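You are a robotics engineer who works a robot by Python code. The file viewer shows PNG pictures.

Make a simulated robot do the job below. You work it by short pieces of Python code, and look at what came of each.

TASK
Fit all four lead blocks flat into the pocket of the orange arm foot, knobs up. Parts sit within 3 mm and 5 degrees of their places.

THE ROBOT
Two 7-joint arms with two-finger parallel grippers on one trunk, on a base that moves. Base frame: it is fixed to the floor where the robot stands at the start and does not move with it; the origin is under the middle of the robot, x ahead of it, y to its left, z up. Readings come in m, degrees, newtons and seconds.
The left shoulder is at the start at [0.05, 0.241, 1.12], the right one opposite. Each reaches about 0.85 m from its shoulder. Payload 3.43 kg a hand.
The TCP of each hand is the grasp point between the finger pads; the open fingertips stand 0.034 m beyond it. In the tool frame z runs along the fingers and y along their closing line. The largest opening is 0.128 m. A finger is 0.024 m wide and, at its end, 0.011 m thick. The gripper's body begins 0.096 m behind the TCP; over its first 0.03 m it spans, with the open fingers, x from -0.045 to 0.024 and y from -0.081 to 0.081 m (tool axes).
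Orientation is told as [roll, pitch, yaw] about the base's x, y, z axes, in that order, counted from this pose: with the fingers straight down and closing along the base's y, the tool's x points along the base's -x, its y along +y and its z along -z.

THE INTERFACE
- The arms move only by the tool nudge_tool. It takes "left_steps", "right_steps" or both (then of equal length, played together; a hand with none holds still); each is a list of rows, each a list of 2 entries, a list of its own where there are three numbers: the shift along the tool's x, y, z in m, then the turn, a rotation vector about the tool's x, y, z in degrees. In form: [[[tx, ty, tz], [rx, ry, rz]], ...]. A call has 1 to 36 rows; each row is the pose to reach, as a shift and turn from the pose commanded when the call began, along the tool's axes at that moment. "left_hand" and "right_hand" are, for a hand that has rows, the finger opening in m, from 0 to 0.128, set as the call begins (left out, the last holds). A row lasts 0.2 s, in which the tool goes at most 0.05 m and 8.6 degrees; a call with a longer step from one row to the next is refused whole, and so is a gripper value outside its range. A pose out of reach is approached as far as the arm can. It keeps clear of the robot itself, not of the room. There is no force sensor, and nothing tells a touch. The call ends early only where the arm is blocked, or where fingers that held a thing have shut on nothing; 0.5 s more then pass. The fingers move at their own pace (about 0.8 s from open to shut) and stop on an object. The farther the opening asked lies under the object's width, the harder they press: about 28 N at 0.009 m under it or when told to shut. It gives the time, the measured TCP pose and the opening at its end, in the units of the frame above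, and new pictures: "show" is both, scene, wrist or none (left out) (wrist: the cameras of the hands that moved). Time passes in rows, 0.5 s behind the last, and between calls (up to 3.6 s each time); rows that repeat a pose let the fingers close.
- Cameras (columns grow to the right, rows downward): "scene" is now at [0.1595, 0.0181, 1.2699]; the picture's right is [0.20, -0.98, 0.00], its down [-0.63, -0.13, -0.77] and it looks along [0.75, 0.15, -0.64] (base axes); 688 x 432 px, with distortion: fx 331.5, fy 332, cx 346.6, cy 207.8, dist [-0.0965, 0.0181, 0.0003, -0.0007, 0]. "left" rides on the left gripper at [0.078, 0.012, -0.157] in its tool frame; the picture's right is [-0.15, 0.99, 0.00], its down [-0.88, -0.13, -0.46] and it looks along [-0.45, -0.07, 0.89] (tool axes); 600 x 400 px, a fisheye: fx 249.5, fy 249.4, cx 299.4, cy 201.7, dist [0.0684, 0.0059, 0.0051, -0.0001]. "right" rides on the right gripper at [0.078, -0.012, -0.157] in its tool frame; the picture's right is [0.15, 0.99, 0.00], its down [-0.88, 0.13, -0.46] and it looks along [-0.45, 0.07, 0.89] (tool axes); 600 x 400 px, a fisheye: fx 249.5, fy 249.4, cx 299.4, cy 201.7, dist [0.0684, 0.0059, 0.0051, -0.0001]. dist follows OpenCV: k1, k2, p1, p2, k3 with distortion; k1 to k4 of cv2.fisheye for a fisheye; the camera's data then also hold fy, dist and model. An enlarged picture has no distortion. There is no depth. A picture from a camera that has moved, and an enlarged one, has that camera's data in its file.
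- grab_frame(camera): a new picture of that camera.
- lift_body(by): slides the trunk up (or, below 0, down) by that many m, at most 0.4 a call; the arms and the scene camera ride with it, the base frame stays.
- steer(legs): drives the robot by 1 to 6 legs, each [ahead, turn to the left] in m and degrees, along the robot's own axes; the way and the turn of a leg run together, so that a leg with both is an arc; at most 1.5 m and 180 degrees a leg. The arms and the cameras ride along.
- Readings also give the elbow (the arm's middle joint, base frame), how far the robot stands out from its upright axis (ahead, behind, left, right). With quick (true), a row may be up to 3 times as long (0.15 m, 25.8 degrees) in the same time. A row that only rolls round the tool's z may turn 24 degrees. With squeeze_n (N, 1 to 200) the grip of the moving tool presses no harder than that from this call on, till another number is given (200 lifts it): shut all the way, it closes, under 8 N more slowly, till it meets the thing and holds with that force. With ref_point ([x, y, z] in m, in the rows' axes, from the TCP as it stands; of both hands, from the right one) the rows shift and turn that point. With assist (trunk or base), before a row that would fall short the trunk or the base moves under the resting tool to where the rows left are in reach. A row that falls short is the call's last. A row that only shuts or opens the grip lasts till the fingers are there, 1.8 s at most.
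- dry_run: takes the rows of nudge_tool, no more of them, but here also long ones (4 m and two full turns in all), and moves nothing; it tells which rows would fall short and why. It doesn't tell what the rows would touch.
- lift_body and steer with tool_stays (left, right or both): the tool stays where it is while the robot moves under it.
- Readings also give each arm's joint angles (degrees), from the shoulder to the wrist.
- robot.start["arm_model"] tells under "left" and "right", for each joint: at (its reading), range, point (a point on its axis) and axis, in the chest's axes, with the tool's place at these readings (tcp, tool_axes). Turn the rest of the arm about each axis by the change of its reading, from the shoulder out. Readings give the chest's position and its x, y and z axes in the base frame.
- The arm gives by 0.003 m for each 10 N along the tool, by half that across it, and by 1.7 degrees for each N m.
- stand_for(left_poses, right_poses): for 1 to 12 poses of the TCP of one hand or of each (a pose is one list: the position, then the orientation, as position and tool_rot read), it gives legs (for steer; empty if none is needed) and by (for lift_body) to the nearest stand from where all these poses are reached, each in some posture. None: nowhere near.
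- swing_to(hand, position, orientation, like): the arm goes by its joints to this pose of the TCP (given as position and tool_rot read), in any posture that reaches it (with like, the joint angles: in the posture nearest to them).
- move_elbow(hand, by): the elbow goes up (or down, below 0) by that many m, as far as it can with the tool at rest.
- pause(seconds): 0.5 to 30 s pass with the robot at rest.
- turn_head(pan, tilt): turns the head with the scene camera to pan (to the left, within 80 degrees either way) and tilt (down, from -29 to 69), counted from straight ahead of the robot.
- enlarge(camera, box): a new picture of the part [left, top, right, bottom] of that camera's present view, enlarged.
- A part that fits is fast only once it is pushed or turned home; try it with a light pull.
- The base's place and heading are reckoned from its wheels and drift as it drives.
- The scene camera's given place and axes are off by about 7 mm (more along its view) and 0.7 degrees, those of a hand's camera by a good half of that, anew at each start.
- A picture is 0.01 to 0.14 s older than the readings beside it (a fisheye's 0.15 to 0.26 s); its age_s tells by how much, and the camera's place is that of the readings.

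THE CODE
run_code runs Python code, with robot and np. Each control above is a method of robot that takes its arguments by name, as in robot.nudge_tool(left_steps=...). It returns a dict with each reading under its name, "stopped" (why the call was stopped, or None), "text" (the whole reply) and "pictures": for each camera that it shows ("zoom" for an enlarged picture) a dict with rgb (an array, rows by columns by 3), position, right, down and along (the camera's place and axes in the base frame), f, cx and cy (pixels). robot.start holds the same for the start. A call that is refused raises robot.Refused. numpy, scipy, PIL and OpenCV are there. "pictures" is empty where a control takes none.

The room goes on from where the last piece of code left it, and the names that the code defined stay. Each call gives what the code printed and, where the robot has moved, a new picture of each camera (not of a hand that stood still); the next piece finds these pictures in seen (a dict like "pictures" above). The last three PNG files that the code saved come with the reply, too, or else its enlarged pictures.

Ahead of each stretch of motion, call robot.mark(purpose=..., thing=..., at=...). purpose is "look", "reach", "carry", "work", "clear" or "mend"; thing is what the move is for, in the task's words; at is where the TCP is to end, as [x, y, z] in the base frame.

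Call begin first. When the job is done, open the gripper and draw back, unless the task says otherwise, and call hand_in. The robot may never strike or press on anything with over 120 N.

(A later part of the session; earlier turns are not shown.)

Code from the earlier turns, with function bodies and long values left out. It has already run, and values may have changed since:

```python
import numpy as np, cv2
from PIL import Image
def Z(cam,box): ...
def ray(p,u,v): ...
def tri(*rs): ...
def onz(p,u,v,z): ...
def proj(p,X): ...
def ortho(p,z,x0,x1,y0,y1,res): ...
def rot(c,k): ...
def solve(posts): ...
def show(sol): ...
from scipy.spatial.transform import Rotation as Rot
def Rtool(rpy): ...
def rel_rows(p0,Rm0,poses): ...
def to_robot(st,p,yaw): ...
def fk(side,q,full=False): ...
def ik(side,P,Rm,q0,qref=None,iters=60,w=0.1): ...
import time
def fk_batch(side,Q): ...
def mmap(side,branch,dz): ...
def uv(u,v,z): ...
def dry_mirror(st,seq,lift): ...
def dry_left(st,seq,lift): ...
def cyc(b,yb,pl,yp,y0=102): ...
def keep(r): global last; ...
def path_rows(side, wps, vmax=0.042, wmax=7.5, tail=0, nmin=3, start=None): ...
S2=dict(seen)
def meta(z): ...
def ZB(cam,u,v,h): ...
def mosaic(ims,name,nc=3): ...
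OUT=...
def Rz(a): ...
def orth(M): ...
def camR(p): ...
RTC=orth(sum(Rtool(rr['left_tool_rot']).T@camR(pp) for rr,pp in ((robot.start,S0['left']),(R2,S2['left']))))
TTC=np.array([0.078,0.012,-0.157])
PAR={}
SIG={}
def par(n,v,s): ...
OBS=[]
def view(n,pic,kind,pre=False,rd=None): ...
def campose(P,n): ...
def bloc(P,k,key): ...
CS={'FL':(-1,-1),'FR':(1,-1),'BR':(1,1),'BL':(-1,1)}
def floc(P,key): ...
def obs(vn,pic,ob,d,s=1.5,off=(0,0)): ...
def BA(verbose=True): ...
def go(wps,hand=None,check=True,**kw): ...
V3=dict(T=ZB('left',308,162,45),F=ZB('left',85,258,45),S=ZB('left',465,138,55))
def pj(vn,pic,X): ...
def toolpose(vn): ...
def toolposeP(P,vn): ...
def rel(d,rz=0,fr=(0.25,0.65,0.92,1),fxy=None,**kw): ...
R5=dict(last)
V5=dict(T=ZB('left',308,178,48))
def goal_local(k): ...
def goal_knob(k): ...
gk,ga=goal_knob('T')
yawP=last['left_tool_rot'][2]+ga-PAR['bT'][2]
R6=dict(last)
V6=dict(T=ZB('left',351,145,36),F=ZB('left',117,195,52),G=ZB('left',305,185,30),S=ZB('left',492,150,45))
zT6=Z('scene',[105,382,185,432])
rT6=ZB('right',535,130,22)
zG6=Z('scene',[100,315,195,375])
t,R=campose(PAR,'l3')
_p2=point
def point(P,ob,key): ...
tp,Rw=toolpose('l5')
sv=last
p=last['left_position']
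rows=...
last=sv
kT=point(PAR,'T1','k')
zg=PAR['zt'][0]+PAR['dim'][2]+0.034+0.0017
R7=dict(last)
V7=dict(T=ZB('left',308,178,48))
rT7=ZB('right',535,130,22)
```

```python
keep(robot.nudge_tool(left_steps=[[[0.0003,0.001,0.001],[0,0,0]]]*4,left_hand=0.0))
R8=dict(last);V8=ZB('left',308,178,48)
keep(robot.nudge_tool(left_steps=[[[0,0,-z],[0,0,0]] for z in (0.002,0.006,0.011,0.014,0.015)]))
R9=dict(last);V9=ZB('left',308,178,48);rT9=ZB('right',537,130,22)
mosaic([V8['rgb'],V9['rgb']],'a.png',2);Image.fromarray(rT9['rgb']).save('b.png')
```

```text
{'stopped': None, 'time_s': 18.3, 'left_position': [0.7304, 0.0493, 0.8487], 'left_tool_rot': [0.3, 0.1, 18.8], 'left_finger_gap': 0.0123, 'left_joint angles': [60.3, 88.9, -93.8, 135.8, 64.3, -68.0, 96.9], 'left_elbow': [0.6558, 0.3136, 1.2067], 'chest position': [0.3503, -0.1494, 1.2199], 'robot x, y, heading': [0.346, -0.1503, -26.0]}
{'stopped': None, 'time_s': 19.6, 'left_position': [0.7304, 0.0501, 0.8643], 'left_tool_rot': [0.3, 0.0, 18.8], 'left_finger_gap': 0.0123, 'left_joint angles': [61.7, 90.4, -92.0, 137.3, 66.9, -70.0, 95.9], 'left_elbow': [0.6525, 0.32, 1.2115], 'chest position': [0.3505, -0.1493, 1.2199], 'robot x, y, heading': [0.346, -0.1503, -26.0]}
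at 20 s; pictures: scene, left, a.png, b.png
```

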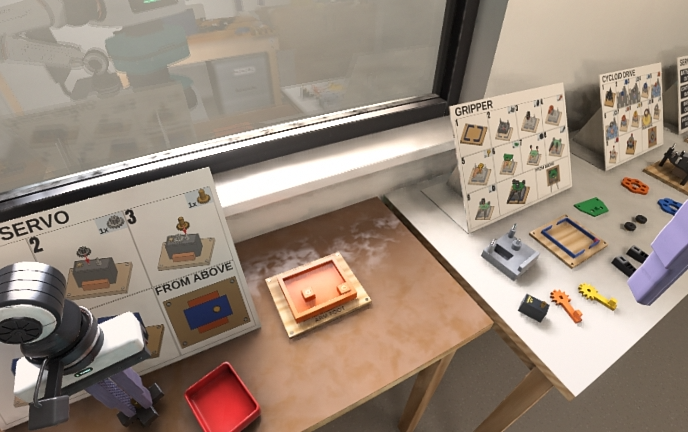

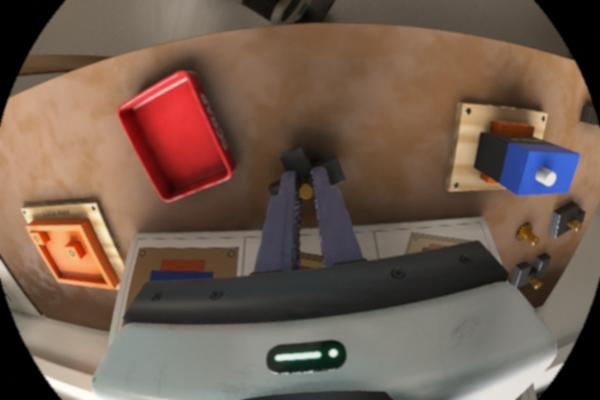

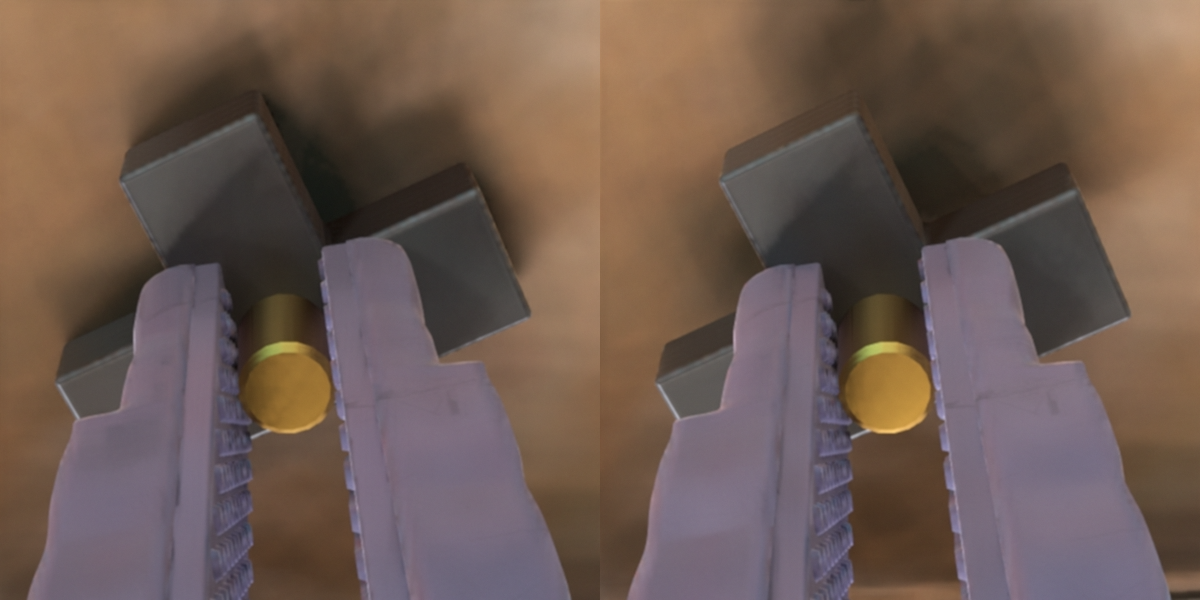

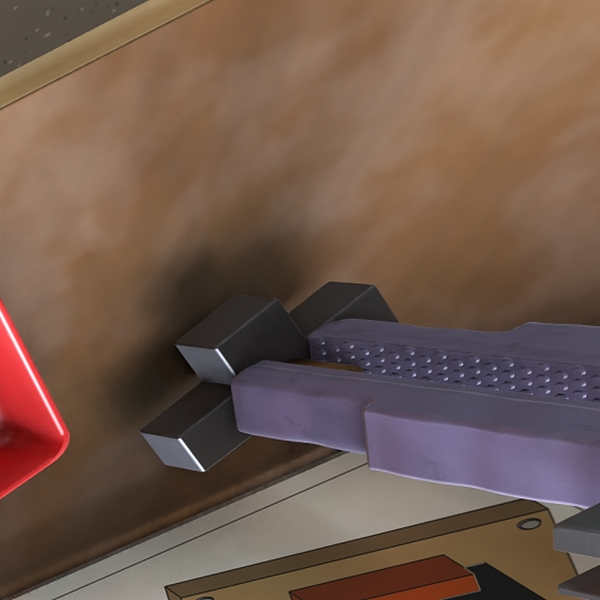

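```python
def rayc(vn,pic,u,v):
    o,d=ray(pic,u,v);t,R=campose(PAR,vn);return t,R@camR(pic).T@d
view('l9',V9,'mL',False,R9)
tr=[tri(rayc('l9',seen['left'],*a),rayc('l2',S2['left'],*b),rayc('s3',seen['scene'],*c_)) for a,b,c_ in (((119,109),(157,102),(260,407)),((234,173),(229,131),(227,362)))]
print(tr)
ztr=max(t_[0][2] for t_ in tr);zc=max(0.91,ztr+0.0485+0.022)
gk,ga=goal_knob('T');yawP=last['left_tool_rot'][2]+ga-PAR['bT1'][2];print(gk,yawP,zc)
robot.mark(purpose='carry',thing='T-shaped lead block',at=[gk[0],gk[1],gk[2]+0.017])
p=last['left_position']
go([([p[0]+0.003,p[1]-0.008,zc-0.012],21),(uv(0.74,-0.17,zc),32),(uv(0.765,-0.36,zc),68),([gk[0]-0.002,gk[1]+0.003,0.897],yawP),([gk[0],gk[1],0.882],yawP)],vmax=0.026,wmax=5,tail=1)
R10=dict(last)
V10=ZB('left',305,180,80);V10b=ZB('left',308,178,48);zF10=Z('scene',[258,248,378,340])
mosaic([V10['rgb'],V10b['rgb']],'a.png',2);Image.fromarray(zF10['rgb']).save('b.png')
```

```text
[(array([ 0.6901, -0.1271,  0.8204]), [0.001, 0.0014, 0.0024]), (array([ 0.7773, -0.0441,  0.7395]), [0.0151, 0.0289, 0.0409])]
[ 0.8853 -0.2788  0.8444] 85.6261100555894 0.91
19 rows
{'stopped': None, 'time_s': 23.6, 'left_position': [0.8834, -0.2801, 0.8827], 'left_tool_rot': [-0.1, 0.3, 85.4], 'left_finger_gap': 0.0123, 'left_joint angles': [73.6, 22.2, -82.4, 74.2, 74.9, -86.8, 162.7], 'left_elbow': [0.7996, 0.0078, 1.1397], 'chest position': [0.3506, -0.1494, 1.2199], 'robot x, y, heading': [0.346, -0.1503, -26.0]}
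at 24 s; pictures: scene, left, a.png, b.png
```

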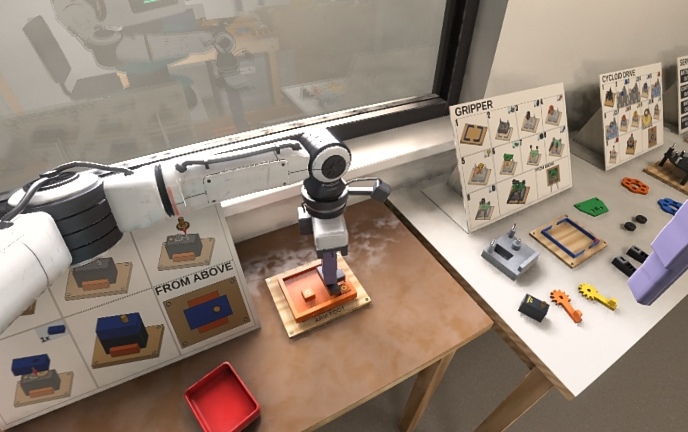

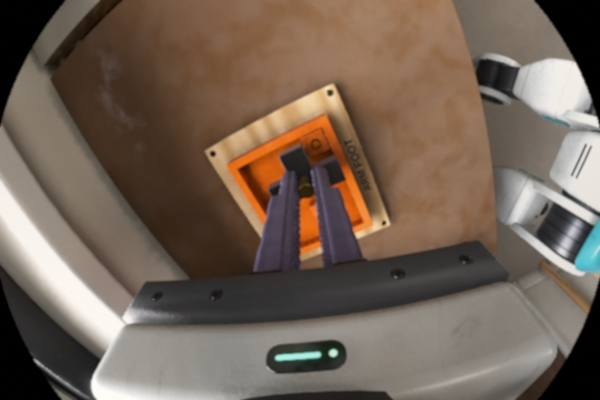

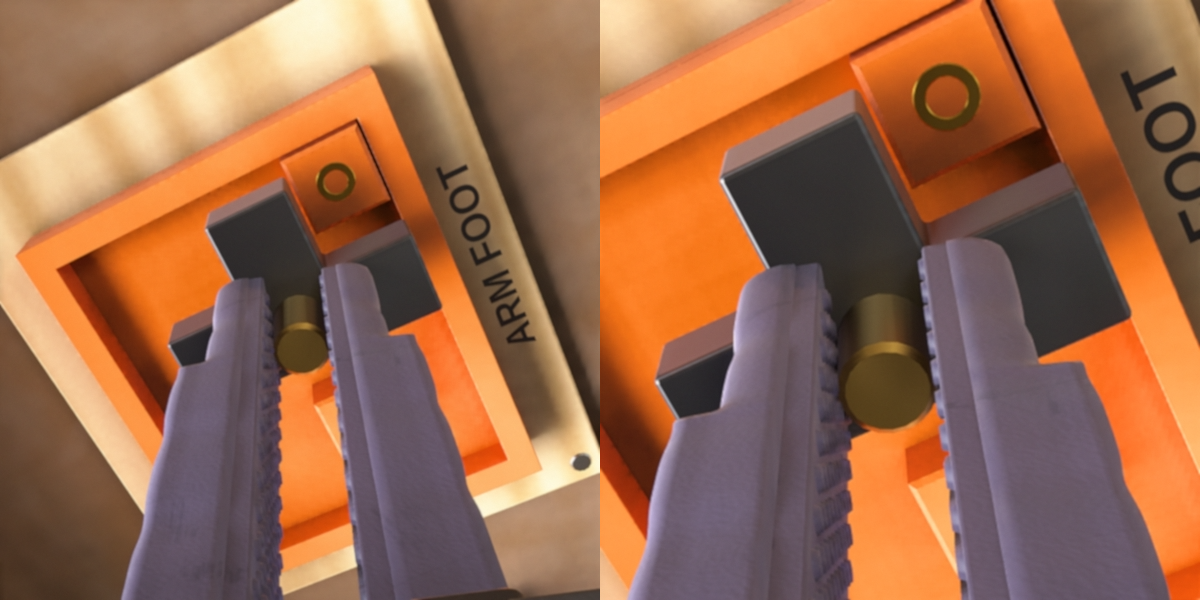

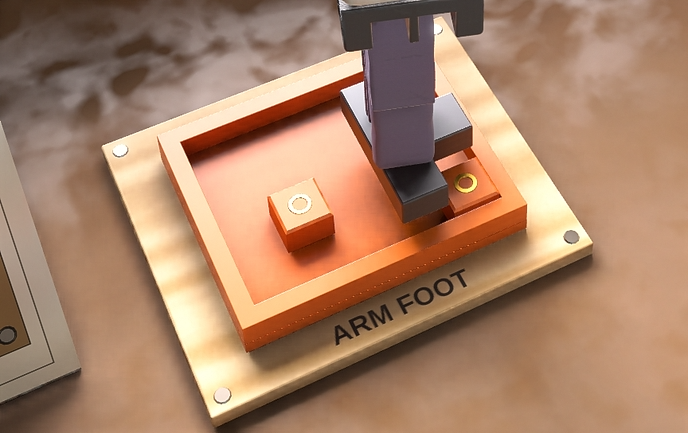

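```python
zF10b=Z('scene',[295,262,365,312])
V10c=ZB('left',318,138,30);V10d=ZB('left',232,165,32)
Image.fromarray(zF10b['rgb']).save('a.png');mosaic([V10c['rgb'],V10d['rgb']],'b.png',2)
rF10=ZB('right',445,212,28);Image.fromarray(rF10['rgb']).save('c.png')
```

```text
at 24 s; pictures: a.png, b.png, c.png
```

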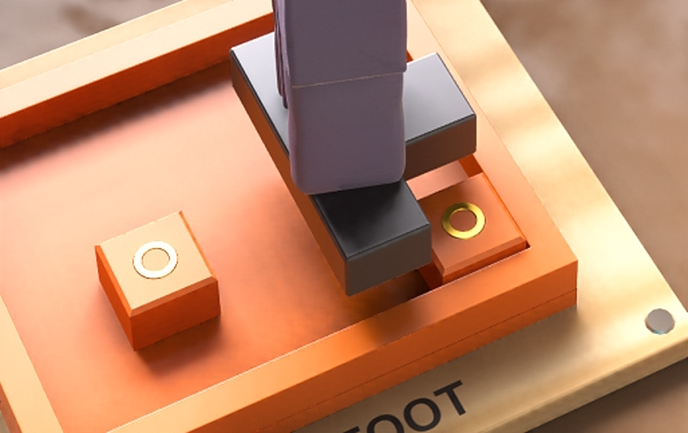

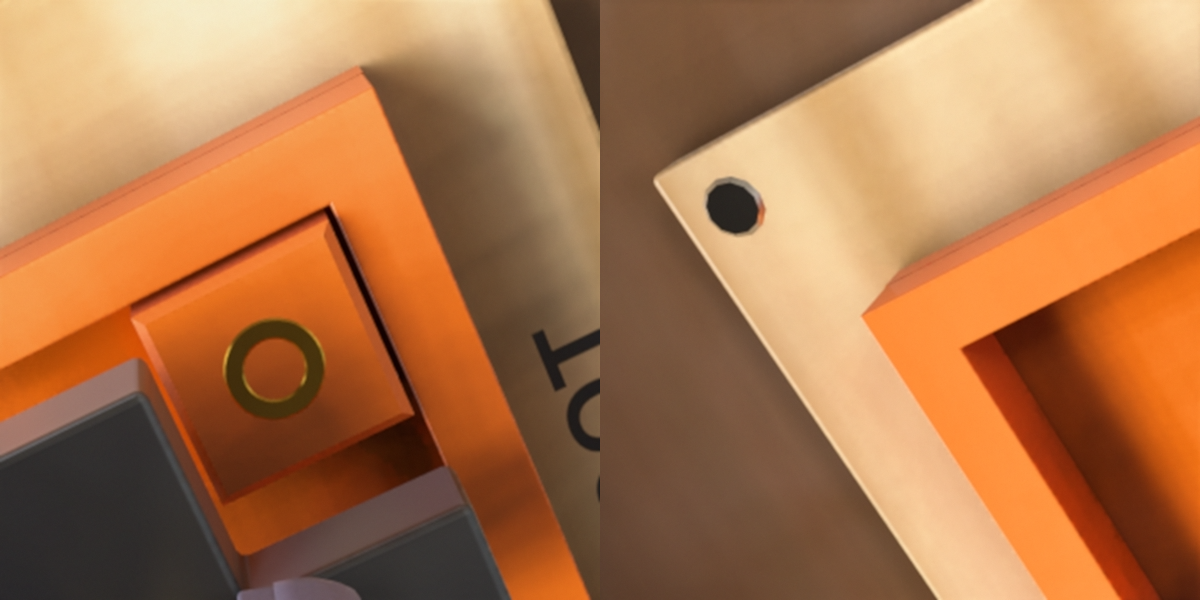

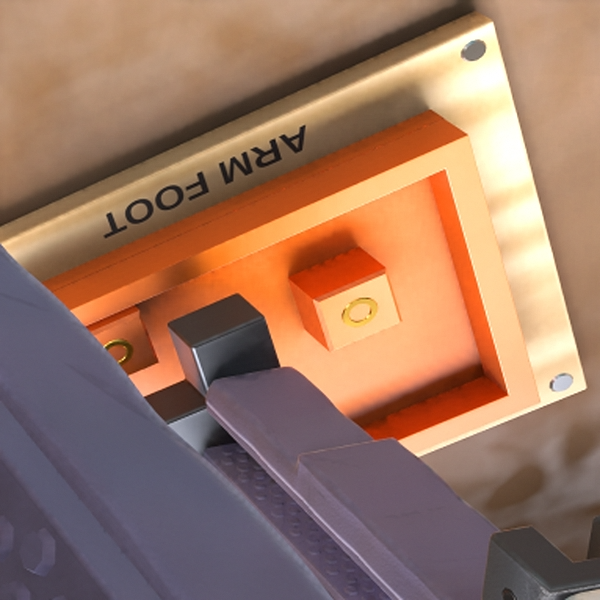

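```python
_p3=point
def heldpose(P,ob):
    b=P[ob];return b[:3],Rot.from_rotvec([b[4],b[5],0],degrees=True).as_matrix()@Rz(b[3])
def point(P,ob,key):
    if ob[0]=='h':
        t,R=heldpose(P,ob);return t+R@(bloc(P,ob[1],key)-bloc(P,ob[1],'k')*[1,1,0])
    return _p3(P,ob,key)
def held(ob,tilt=1.0):
    g_,a=goal_knob(ob[1]);p=last['left_position'];par(ob,[p[0],p[1],p[2]-0.049,a,0,0],[.02,.02,.02,10,tilt,tilt])
def report(ob,vn):
    k=ob[1];g_,a=goal_knob(k);t,R=heldpose(PAR,ob);F=PAR['F']
    d=np.array([g_[0],g_[1],F[3]-PAR['Fd'][3]])-t;tp,Rw=toolpose(vn)
    print('to go: world',d*1000,'pocket',Rz(F[2]).T@d*1000,'tool',Rw.T@d*1000,'yaw',a-PAR[ob][3],'tilt',PAR[ob][4:])
    print('bottom in tool',Rw.T@(t-tp)*1000,'above rim',(t[2]-F[3])*1000)
    return d,a-PAR[ob][3]
view('l10',V10,'mL',False,R10);view('s10',zF10,'mS');view('r10',rF10,'mR');held('hT1')
obs('l10',V10,'F',{'oBR':(16,256),'iBR':(57,269),'iFR':(358,119),'oFL':(541,468),'iFL':(507,457),'p2':(335,181)},1)
obs('l10',V10,'free',{'FFL':(581,462)},1)
obs('l10',V10c,'F',{'iFR':(333,203),'p2':(274,369),'qFR':(361,66),'oFR':(372,85)})
obs('l10',V10d,'F',{'oBR':(861,316),'iBR':(961,349),'bBR':(997,334),'qBR':(903,267)},off=(600,0));obs('l10',V10d,'free',{'FBR':(735,206)},off=(600,0))
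obs('l10',V10b,'hT1',{(1,0):(858,111),(2,0):(720,179),(3,1):(655,381),(0,2):(1132,315),(0,1):(1076,187),'k':(889,390),(1,0,0):(855,88),(0,1,0):(1063,161)},off=(600,0))
obs('s10',zF10b,'F',{'p1':(155,260),'p2':(463,221),'iFR':(529,246),'oFR':(578,260),'qFR':(576,304)});obs('s10',zF10b,'free',{'FFR':(659,321)})
obs('s10',zF10,'F',{'oBL':(159.5,135.5),'iBL':(180.5,141.5),'oFL':(243.5,330),'iFL':(253.5,305)});obs('s10',zF10,'free',{'FBL':(120.5,151),'FFL':(222,396)})
obs('s10',zF10b,'hT1',{(3,2):(230,49),(0,2):(346,261),(0,1):(431,226),(1,0):(477,114),(2,0):(438,52),(0,2,0):(347,297),(0,1,0):(432,262),(1,0,0):(476,152)})
obs('r10',rF10,'F',{'oFL':(469,134),'oBL':(541,403),'iFL':(444,169),'iBL':(508,394),'qFL':(430,108),'p1':(359,311),'p2':(115,351)});obs('r10',rF10,'free',{'FFL':(473,50),'FBL':(562,382)})
obs('r10',rF10,'hT1',{(0,1):(193,347),(0,2):(263,317),(0,1,0):(166,323),(0,2,0):(237,292)})
t0=time.time();BA(False);print(time.time()-t0)
for n in ('mL','mS','zt','dim','F','Fd','vl10','hT1'):print(n,PAR[n])
d,dy=report('hT1','l10')
def overlay(vn,pic,obs_,sc=2,goal=None):
    im=cv2.resize(np.ascontiguousarray(pic['rgb']),None,fx=sc,fy=sc,interpolation=cv2.INTER_CUBIC)
    def poly(X,col):
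        u=((pj(vn,pic,np.array(X))+0.5)*sc-0.5)*16;cv2.polylines(im,[u.round().astype(np.int32)],True,col,1,cv2.LINE_AA,4)
    for s in 'io': poly([point(PAR,'F',s+c_) for c_ in CS],(0,0,255))
    for ob in obs_:
        k=ob[1] if ob[0]=='h' else ob[0];poly([point(PAR,ob,key) for key in OUT[k]],(0,255,0))
    return im
Image.fromarray(overlay('l10',V10,['hT1'])).save('a.png');Image.fromarray(overlay('s10',zF10b,['hT1'])).save('b.png')
```

```text
rms 0.851291027765577
  out l3 T (2, 1) [4.0911 1.8482]
  out s6 T1 (1, 1) [ 0.2407 -4.0783]
  out l10 F bBR [-12.1005 -16.6727]
6.529519081115723
mL [-0.0061 -0.0004 -0.0029  0.2329 -0.0917  0.6087]
mS [ 0.0062  0.0101  0.005  -0.6914  0.321  -0.1873]
zt [0.7988]
dim [0.022  0.0008 0.0132 0.0183]
F [  0.8911  -0.2542 -77.3449   0.8225]
Fd [0.11   0.0882 0.008  0.0105 0.0033 0.0169]
vl10 [ 0.0001  0.0002  0.0016  0.0343 -0.018  -0.0412]
hT1 [ 0.8844 -0.2789  0.8345 12.144  -0.0904 -0.3699]
to go: world [  1.4005  -1.184  -22.5833] pocket [  1.462    1.1071 -22.5833] tool [ 0.9503 -1.3316 22.5985] yaw 0.5110740605511239 tilt [-0.0904 -0.3699]
bottom in tool [-1.0573  0.0221 50.1218] above rim 12.062535163903876
at 24 s; pictures: a.png, b.png
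```

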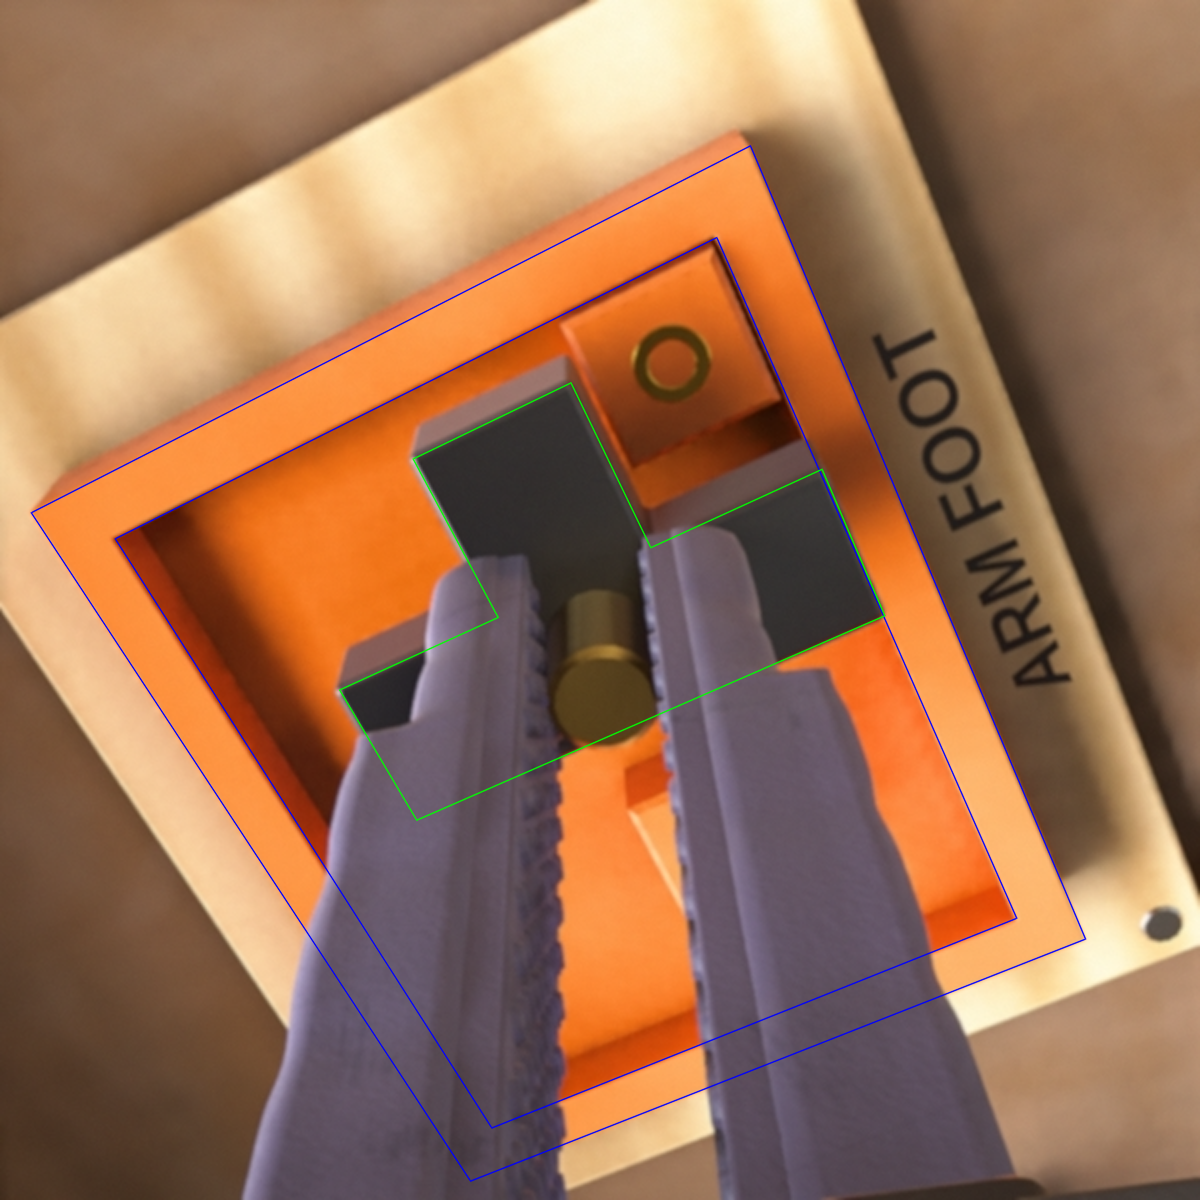

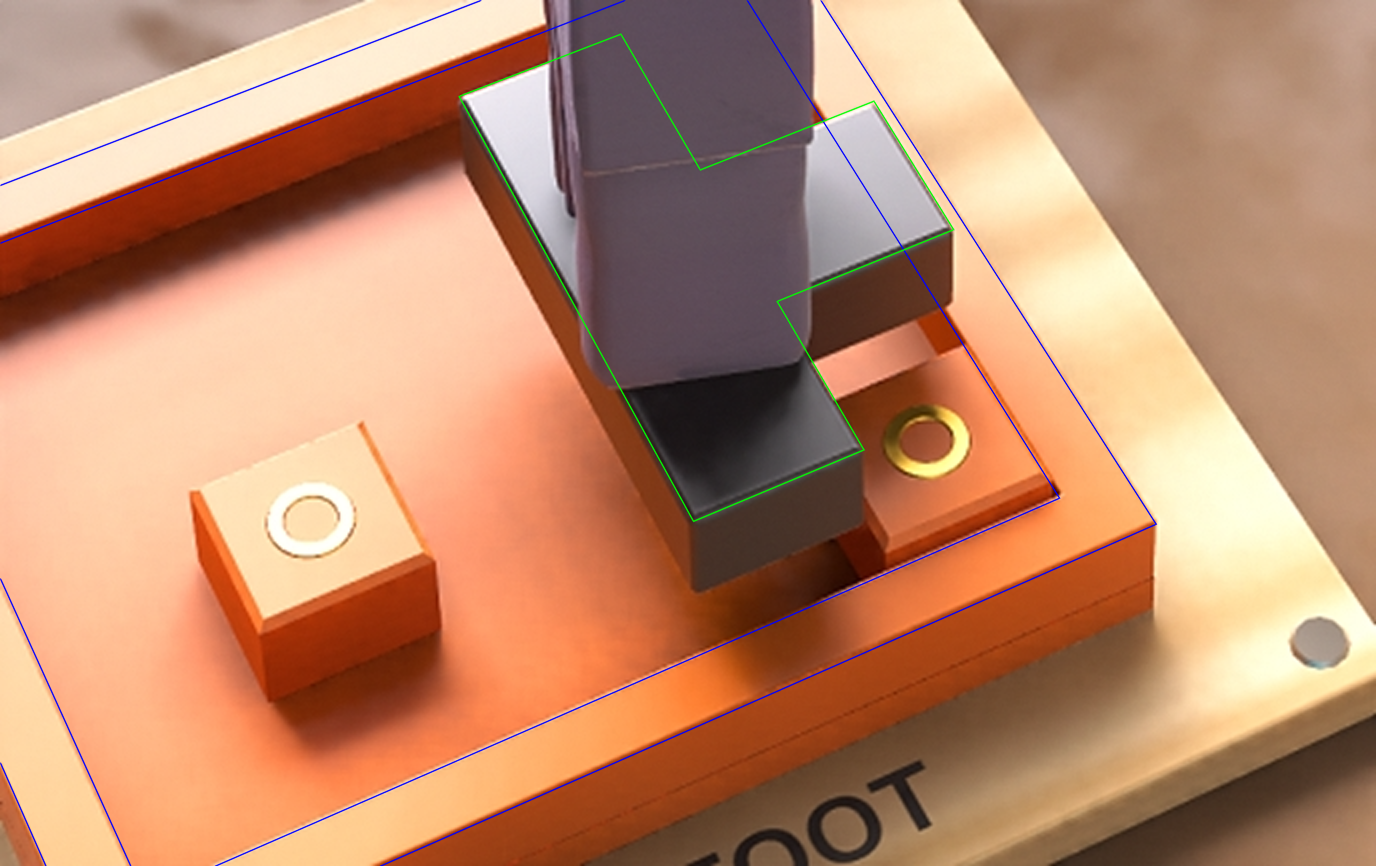

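```python
OBS[:]=[o for o in OBS if (o[0],o[5]) not in (('l10','bBR'),('l3',(2,1)),('s6',(1,1)))]
def wrel(d,yaw=0,tilt=(0,0),fr=(0.2,0.6,0.9,1,1),fxy=(0.5,0.9,1,1,1),**kw):
    R=Rtool(last['left_tool_rot'])
    rows=[[(R.T@np.array([d[0]*a,d[1]*a,d[2]*b])).tolist(),(R.T@np.array([tilt[0],tilt[1],yaw])*a).tolist()] for a,b in zip(fxy,fr)]
    if any(tilt): kw['ref_point']=[0,0,0.049]
    return keep(robot.nudge_tool(left_steps=rows,**kw))
wrel([d[0],d[1],-0.0102],dy)
R11=dict(last)
V11=ZB('left',305,180,80);V11b=ZB('left',308,178,48);V11c=ZB('left',318,138,30);V11d=ZB('left',232,165,32);zF11=Z('scene',[258,248,378,340]);zF11b=Z('scene',[295,262,365,312]);rF11=ZB('right',445,212,28)
view('l11',V11,'mL',False,R11);view('s11',zF11,'mS');view('r11',rF11,'mR');held('hT2');PAR['hT2']=PAR['hT1']+[d[0],d[1],-0.0102,dy,0,0]
for a,b in (('l10','l11'),('s10','s11'),('r10','r11')): PAR['v'+b]=PAR['v'+a].copy()
def track(vn0,pic0,vn1,pic1,ren={},only=None,hw=11,sr=22,thr=0.88):
    A=pic0['rgb'].astype(np.float32);B=pic1['rgb'].astype(np.float32);out=[]
    for o in [o for o in OBS if o[0]==vn0 and o[1:4]==(pic0['f'],pic0['cx'],pic0['cy'])]:
        if only and o[4] not in only: continue
        ob=ren.get(o[4],o[4]);pr=pj(vn1,pic1,point(PAR,ob,o[5]))[0]
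        if not(5<pr[0]<B.shape[1]-5 and 5<pr[1]<B.shape[0]-5): continue
        T=cv2.getRectSubPix(pic0['rgb'],(2*hw+1,2*hw+1),(float(o[6]),float(o[7])));W=cv2.getRectSubPix(pic1['rgb'],(2*(hw+sr)+1,)*2,(float(pr[0]),float(pr[1])))
        M=cv2.matchTemplate(W,T,cv2.TM_CCOEFF_NORMED);_,mx,_,(x,y)=cv2.minMaxLoc(M)
        if mx<thr or not(0<x<2*sr and 0<y<2*sr): out.append((o[5],'lost'));continue
        sx=0.5*(M[y,x-1]-M[y,x+1])/(M[y,x-1]-2*M[y,x]+M[y,x+1]);sy=0.5*(M[y-1,x]-M[y+1,x])/(M[y-1,x]-2*M[y,x]+M[y+1,x])
        u=pr+[x+sx-sr,y+sy-sr];obs(vn1,pic1,ob,{o[5]:(float(u[0]),float(u[1]))},o[8]);out.append((o[5],tuple((u-pr).round(1).tolist())))
    print(vn1,out)
for a,pa,b,pb in (('l10',V10,'l11',V11),('l10',V10b,'l11',V11b),('l10',V10c,'l11',V11c),('l10',V10d,'l11',V11d),('s10',zF10,'s11',zF11),('s10',zF10b,'s11',zF11b),('r10',rF10,'r11',rF11)):
    track(a,pa,b,pb,{'hT1':'hT2'})
BA(False);d,dy=report('hT2','l11');print(PAR['Fd'],PAR['dim']*1000)
Image.fromarray(overlay('l11',V11,['hT2'])).save('a.png');Image.fromarray(overlay('s11',zF11b,['hT2'])).save('b.png');mosaic([V11c['rgb'],rF11['rgb']],'c.png',2)
```

```text
{'stopped': None, 'time_s': 24.6, 'left_position': [0.8844, -0.2818, 0.8719], 'left_tool_rot': [-0.3, 0.3, 85.7], 'left_finger_gap': 0.0122, 'left_joint angles': [73.3, 21.7, -83.8, 73.0, 75.0, -85.0, 162.9], 'left_elbow': [0.8001, 0.0075, 1.1389], 'chest position': [0.3505, -0.1495, 1.2209], 'robot x, y, heading': [0.346, -0.1503, -26.0]}
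l11 [('oBR', (3.0, 0.5)), ('iBR', (2.2, 0.8)), ('iFR', (5.1, 1.1)), ('oFL', (3.4, 1.6)), ('iFL', (3.8, 0.9)), ('p2', (3.7, 0.1)), ('FFL', 'lost')]
l11 [((1, 0), 'lost'), ((2, 0), (3.3, -4.4)), ((3, 1), (0.8, -3.5)), ((0, 2), (4.0, -3.9)), ((0, 1), 'lost'), ('k', 'lost'), ((1, 0, 0), 'lost'), ((0, 1, 0), 'lost')]
l11 [('iFR', (14.7, -1.7)), ('p2', 'lost'), ('qFR', (16.8, -0.5)), ('oFR', (11.8, -1.8))]
l11 [('oBR', (5.0, 1.0)), ('iBR', (2.8, 2.8)), ('qBR', (6.7, -1.3)), ('FBR', 'lost')]
s11 [('oBL', (2.0, -0.9)), ('iBL', (-0.6, -1.4)), ('oFL', (0.6, -0.2)), ('iFL', (-1.4, -0.3)), ('FBL', (-0.1, -0.1)), ('FFL', (-0.8, -0.2))]
s11 [('p1', (-0.9, -0.9)), ('p2', 'lost'), ('iFR', (-0.3, -2.3)), ('oFR', (0.5, -1.2)), ('qFR', (0.6, -1.4)), ('FFR', (-0.6, -0.9)), ((3, 2), (5.0, 0.4)), ((0, 2), (3.6, 0.5)), ((0, 1), 'lost'), ((1, 0), (4.7, -0.4)), ((2, 0), (5.9, 1.9)), ((0, 2, 0), 'lost'), ((0, 1, 0), 'lost'), ((1, 0, 0), (4.2, -8.4))]
r11 [('oFL', (-1.0, -1.9)), ('oBL', (-1.6, 0.1)), ('iFL', (-2.8, -1.6)), ('iBL', (-1.7, -1.0)), ('qFL', (-2.3, -2.8)), ('p1', (-3.2, -2.3)), ('p2', 'lost'), ('FFL', (-3.2, -1.9)), ('FBL', (-2.6, -1.0)), ((0, 1), (-4.9, -0.9)), ((0, 2), (-7.1, 1.1)), ((0, 1, 0), 'lost'), ((0, 2, 0), (-7.1, -0.6))]
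rms 0.6922940105777523
  out l11 F qFR [-4.2854 -0.1615]
  out s11 hT2 (2, 0) [-2.0642 -3.8217]
  out s11 hT2 (1, 0, 0) [0.1039 5.894 ]
to go: world [ -0.3869   1.0161 -11.958 ] pocket [ -1.0759  -0.1566 -11.958 ] tool [-1.0542  0.5359 11.949 ] yaw 0.12357462738843061 tilt [-0.913  -0.5427]
bottom in tool [-0.2924  0.0224 48.6555] above rim 1.2728679491964545
[0.1101 0.0884 0.008  0.0107 0.0032 0.0169] [21.9636  0.8261 13.1469 18.2681]
at 25 s; pictures: scene, left, a.png, b.png, c.png
```

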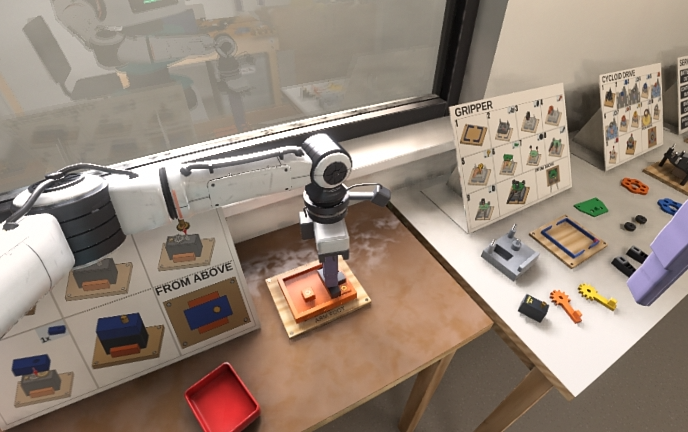

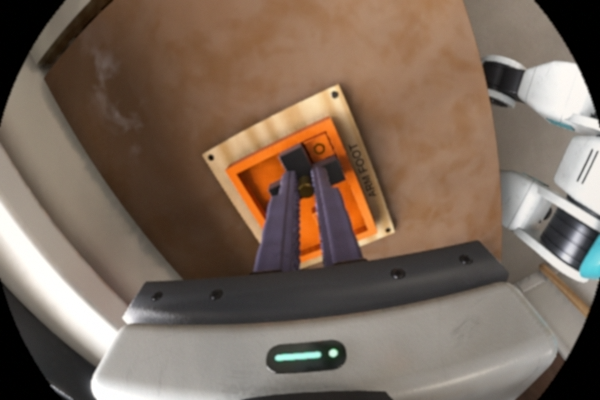

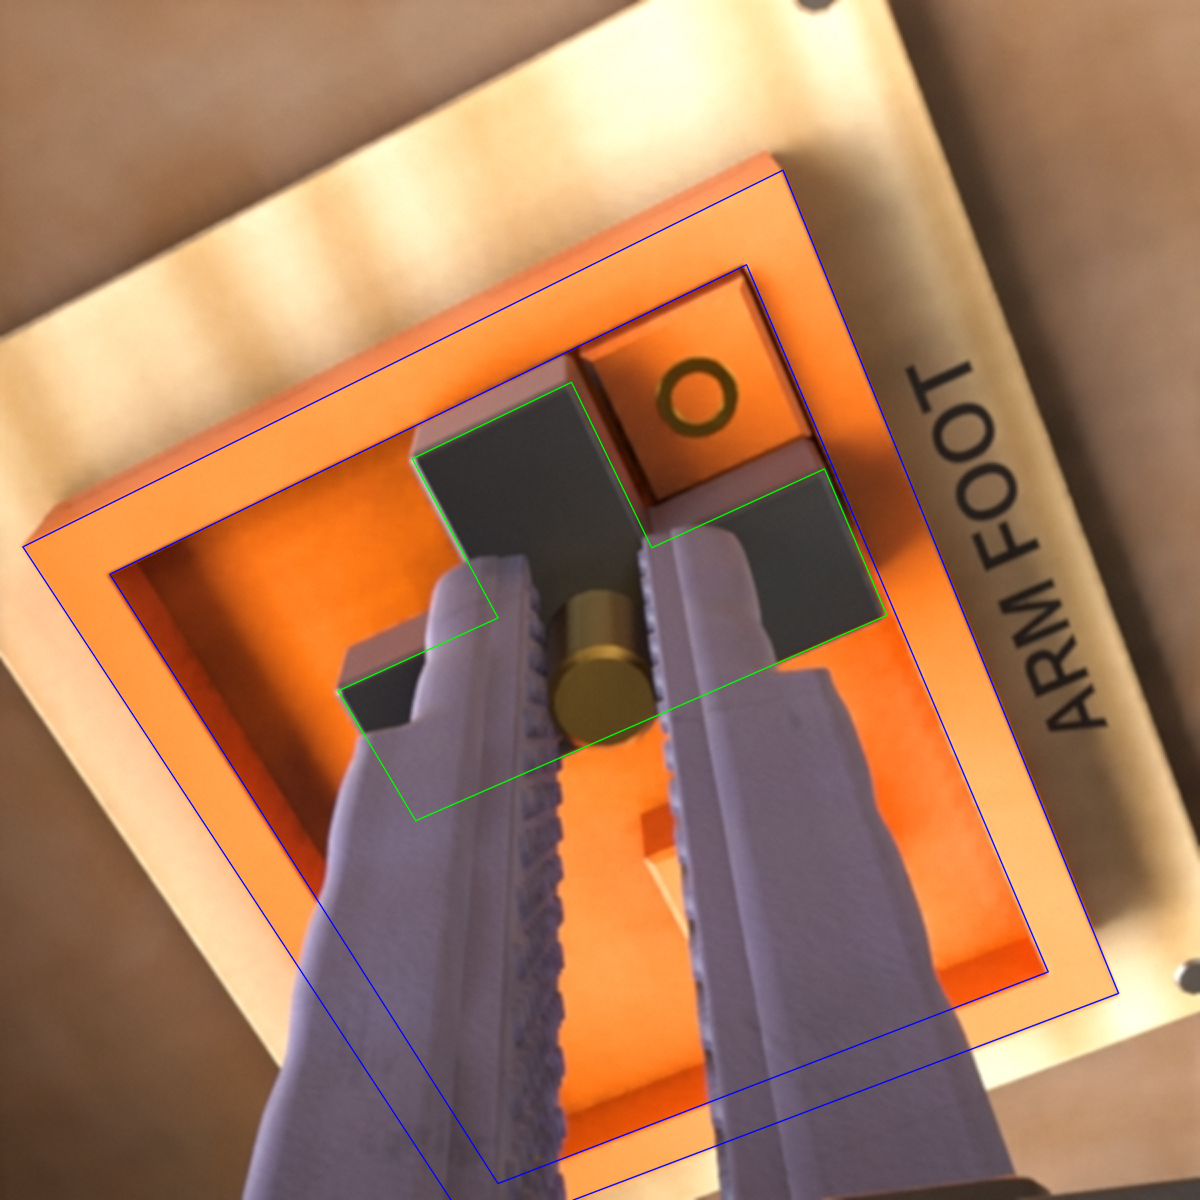

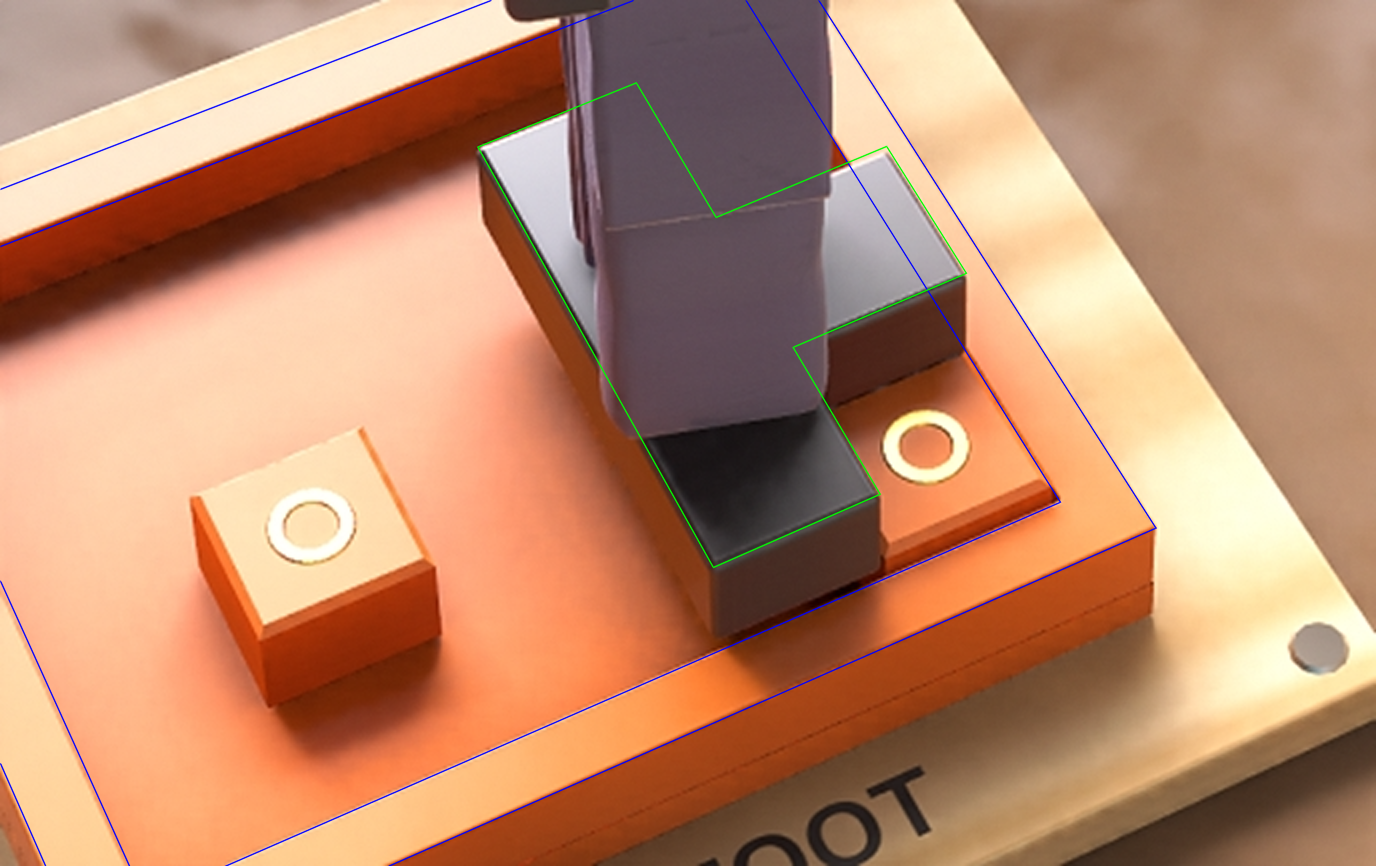

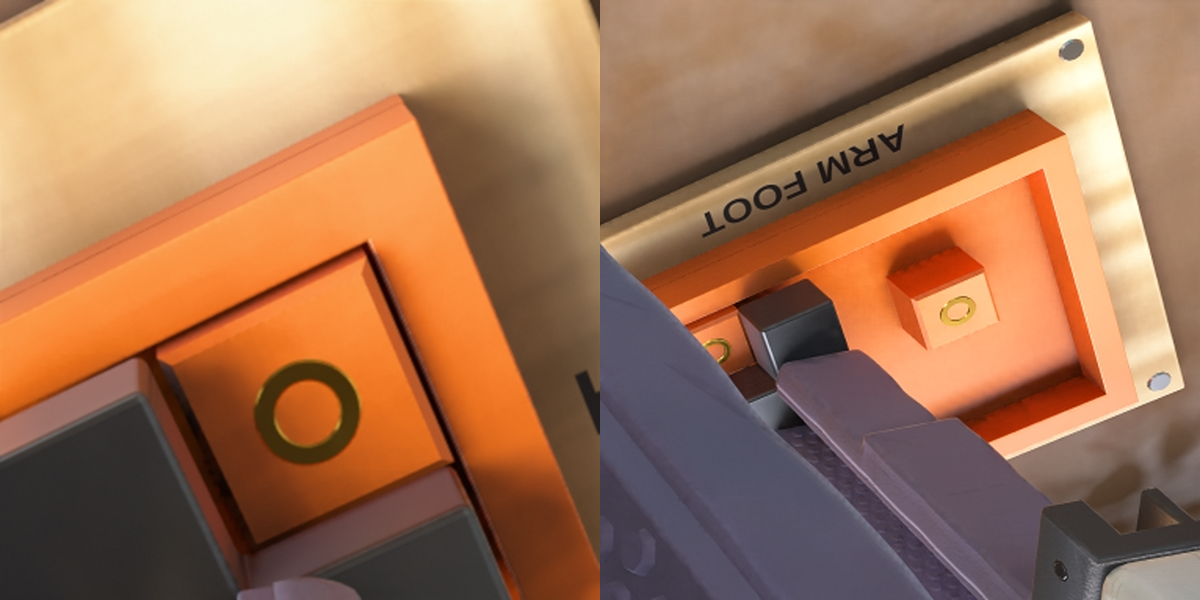

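```python
def pk(x,y,z=0): return Rz(PAR['F'][2])@np.array([x,y,z])/1000
wrel(pk(-1.0,0,-11.3),0.0,fr=(0,0.08,0.35,0.7,0.93,1),fxy=(0.8,1,1,1,1,1))
R12=dict(last)
def shots():
    return dict(A=ZB('left',305,180,80),B=ZB('left',308,178,48),C=ZB('left',318,142,30),D=ZB('left',228,168,32),S=Z('scene',[258,248,378,340]),Sb=Z('scene',[295,262,365,312]),R=ZB('right',445,212,28))
W12=shots()
mosaic([W12['A']['rgb'],W12['C']['rgb']],'a.png',2);Image.fromarray(W12['Sb']['rgb']).save('b.png');mosaic([W12['B']['rgb'],W12['R']['rgb']],'c.png',2)
```

```text
{'stopped': None, 'time_s': 26.1, 'left_position': [0.8838, -0.2805, 0.8634], 'left_tool_rot': [-0.2, 0.4, 85.6], 'left_finger_gap': 0.0122, 'left_joint angles': [72.3, 21.6, -84.0, 72.2, 74.4, -84.0, 162.4], 'left_elbow': [0.797, 0.0075, 1.1327], 'chest position': [0.3503, -0.1494, 1.2209], 'robot x, y, heading': [0.346, -0.1503, -26.0]}
at 26 s; pictures: scene, left, a.png, b.png, c.png
```

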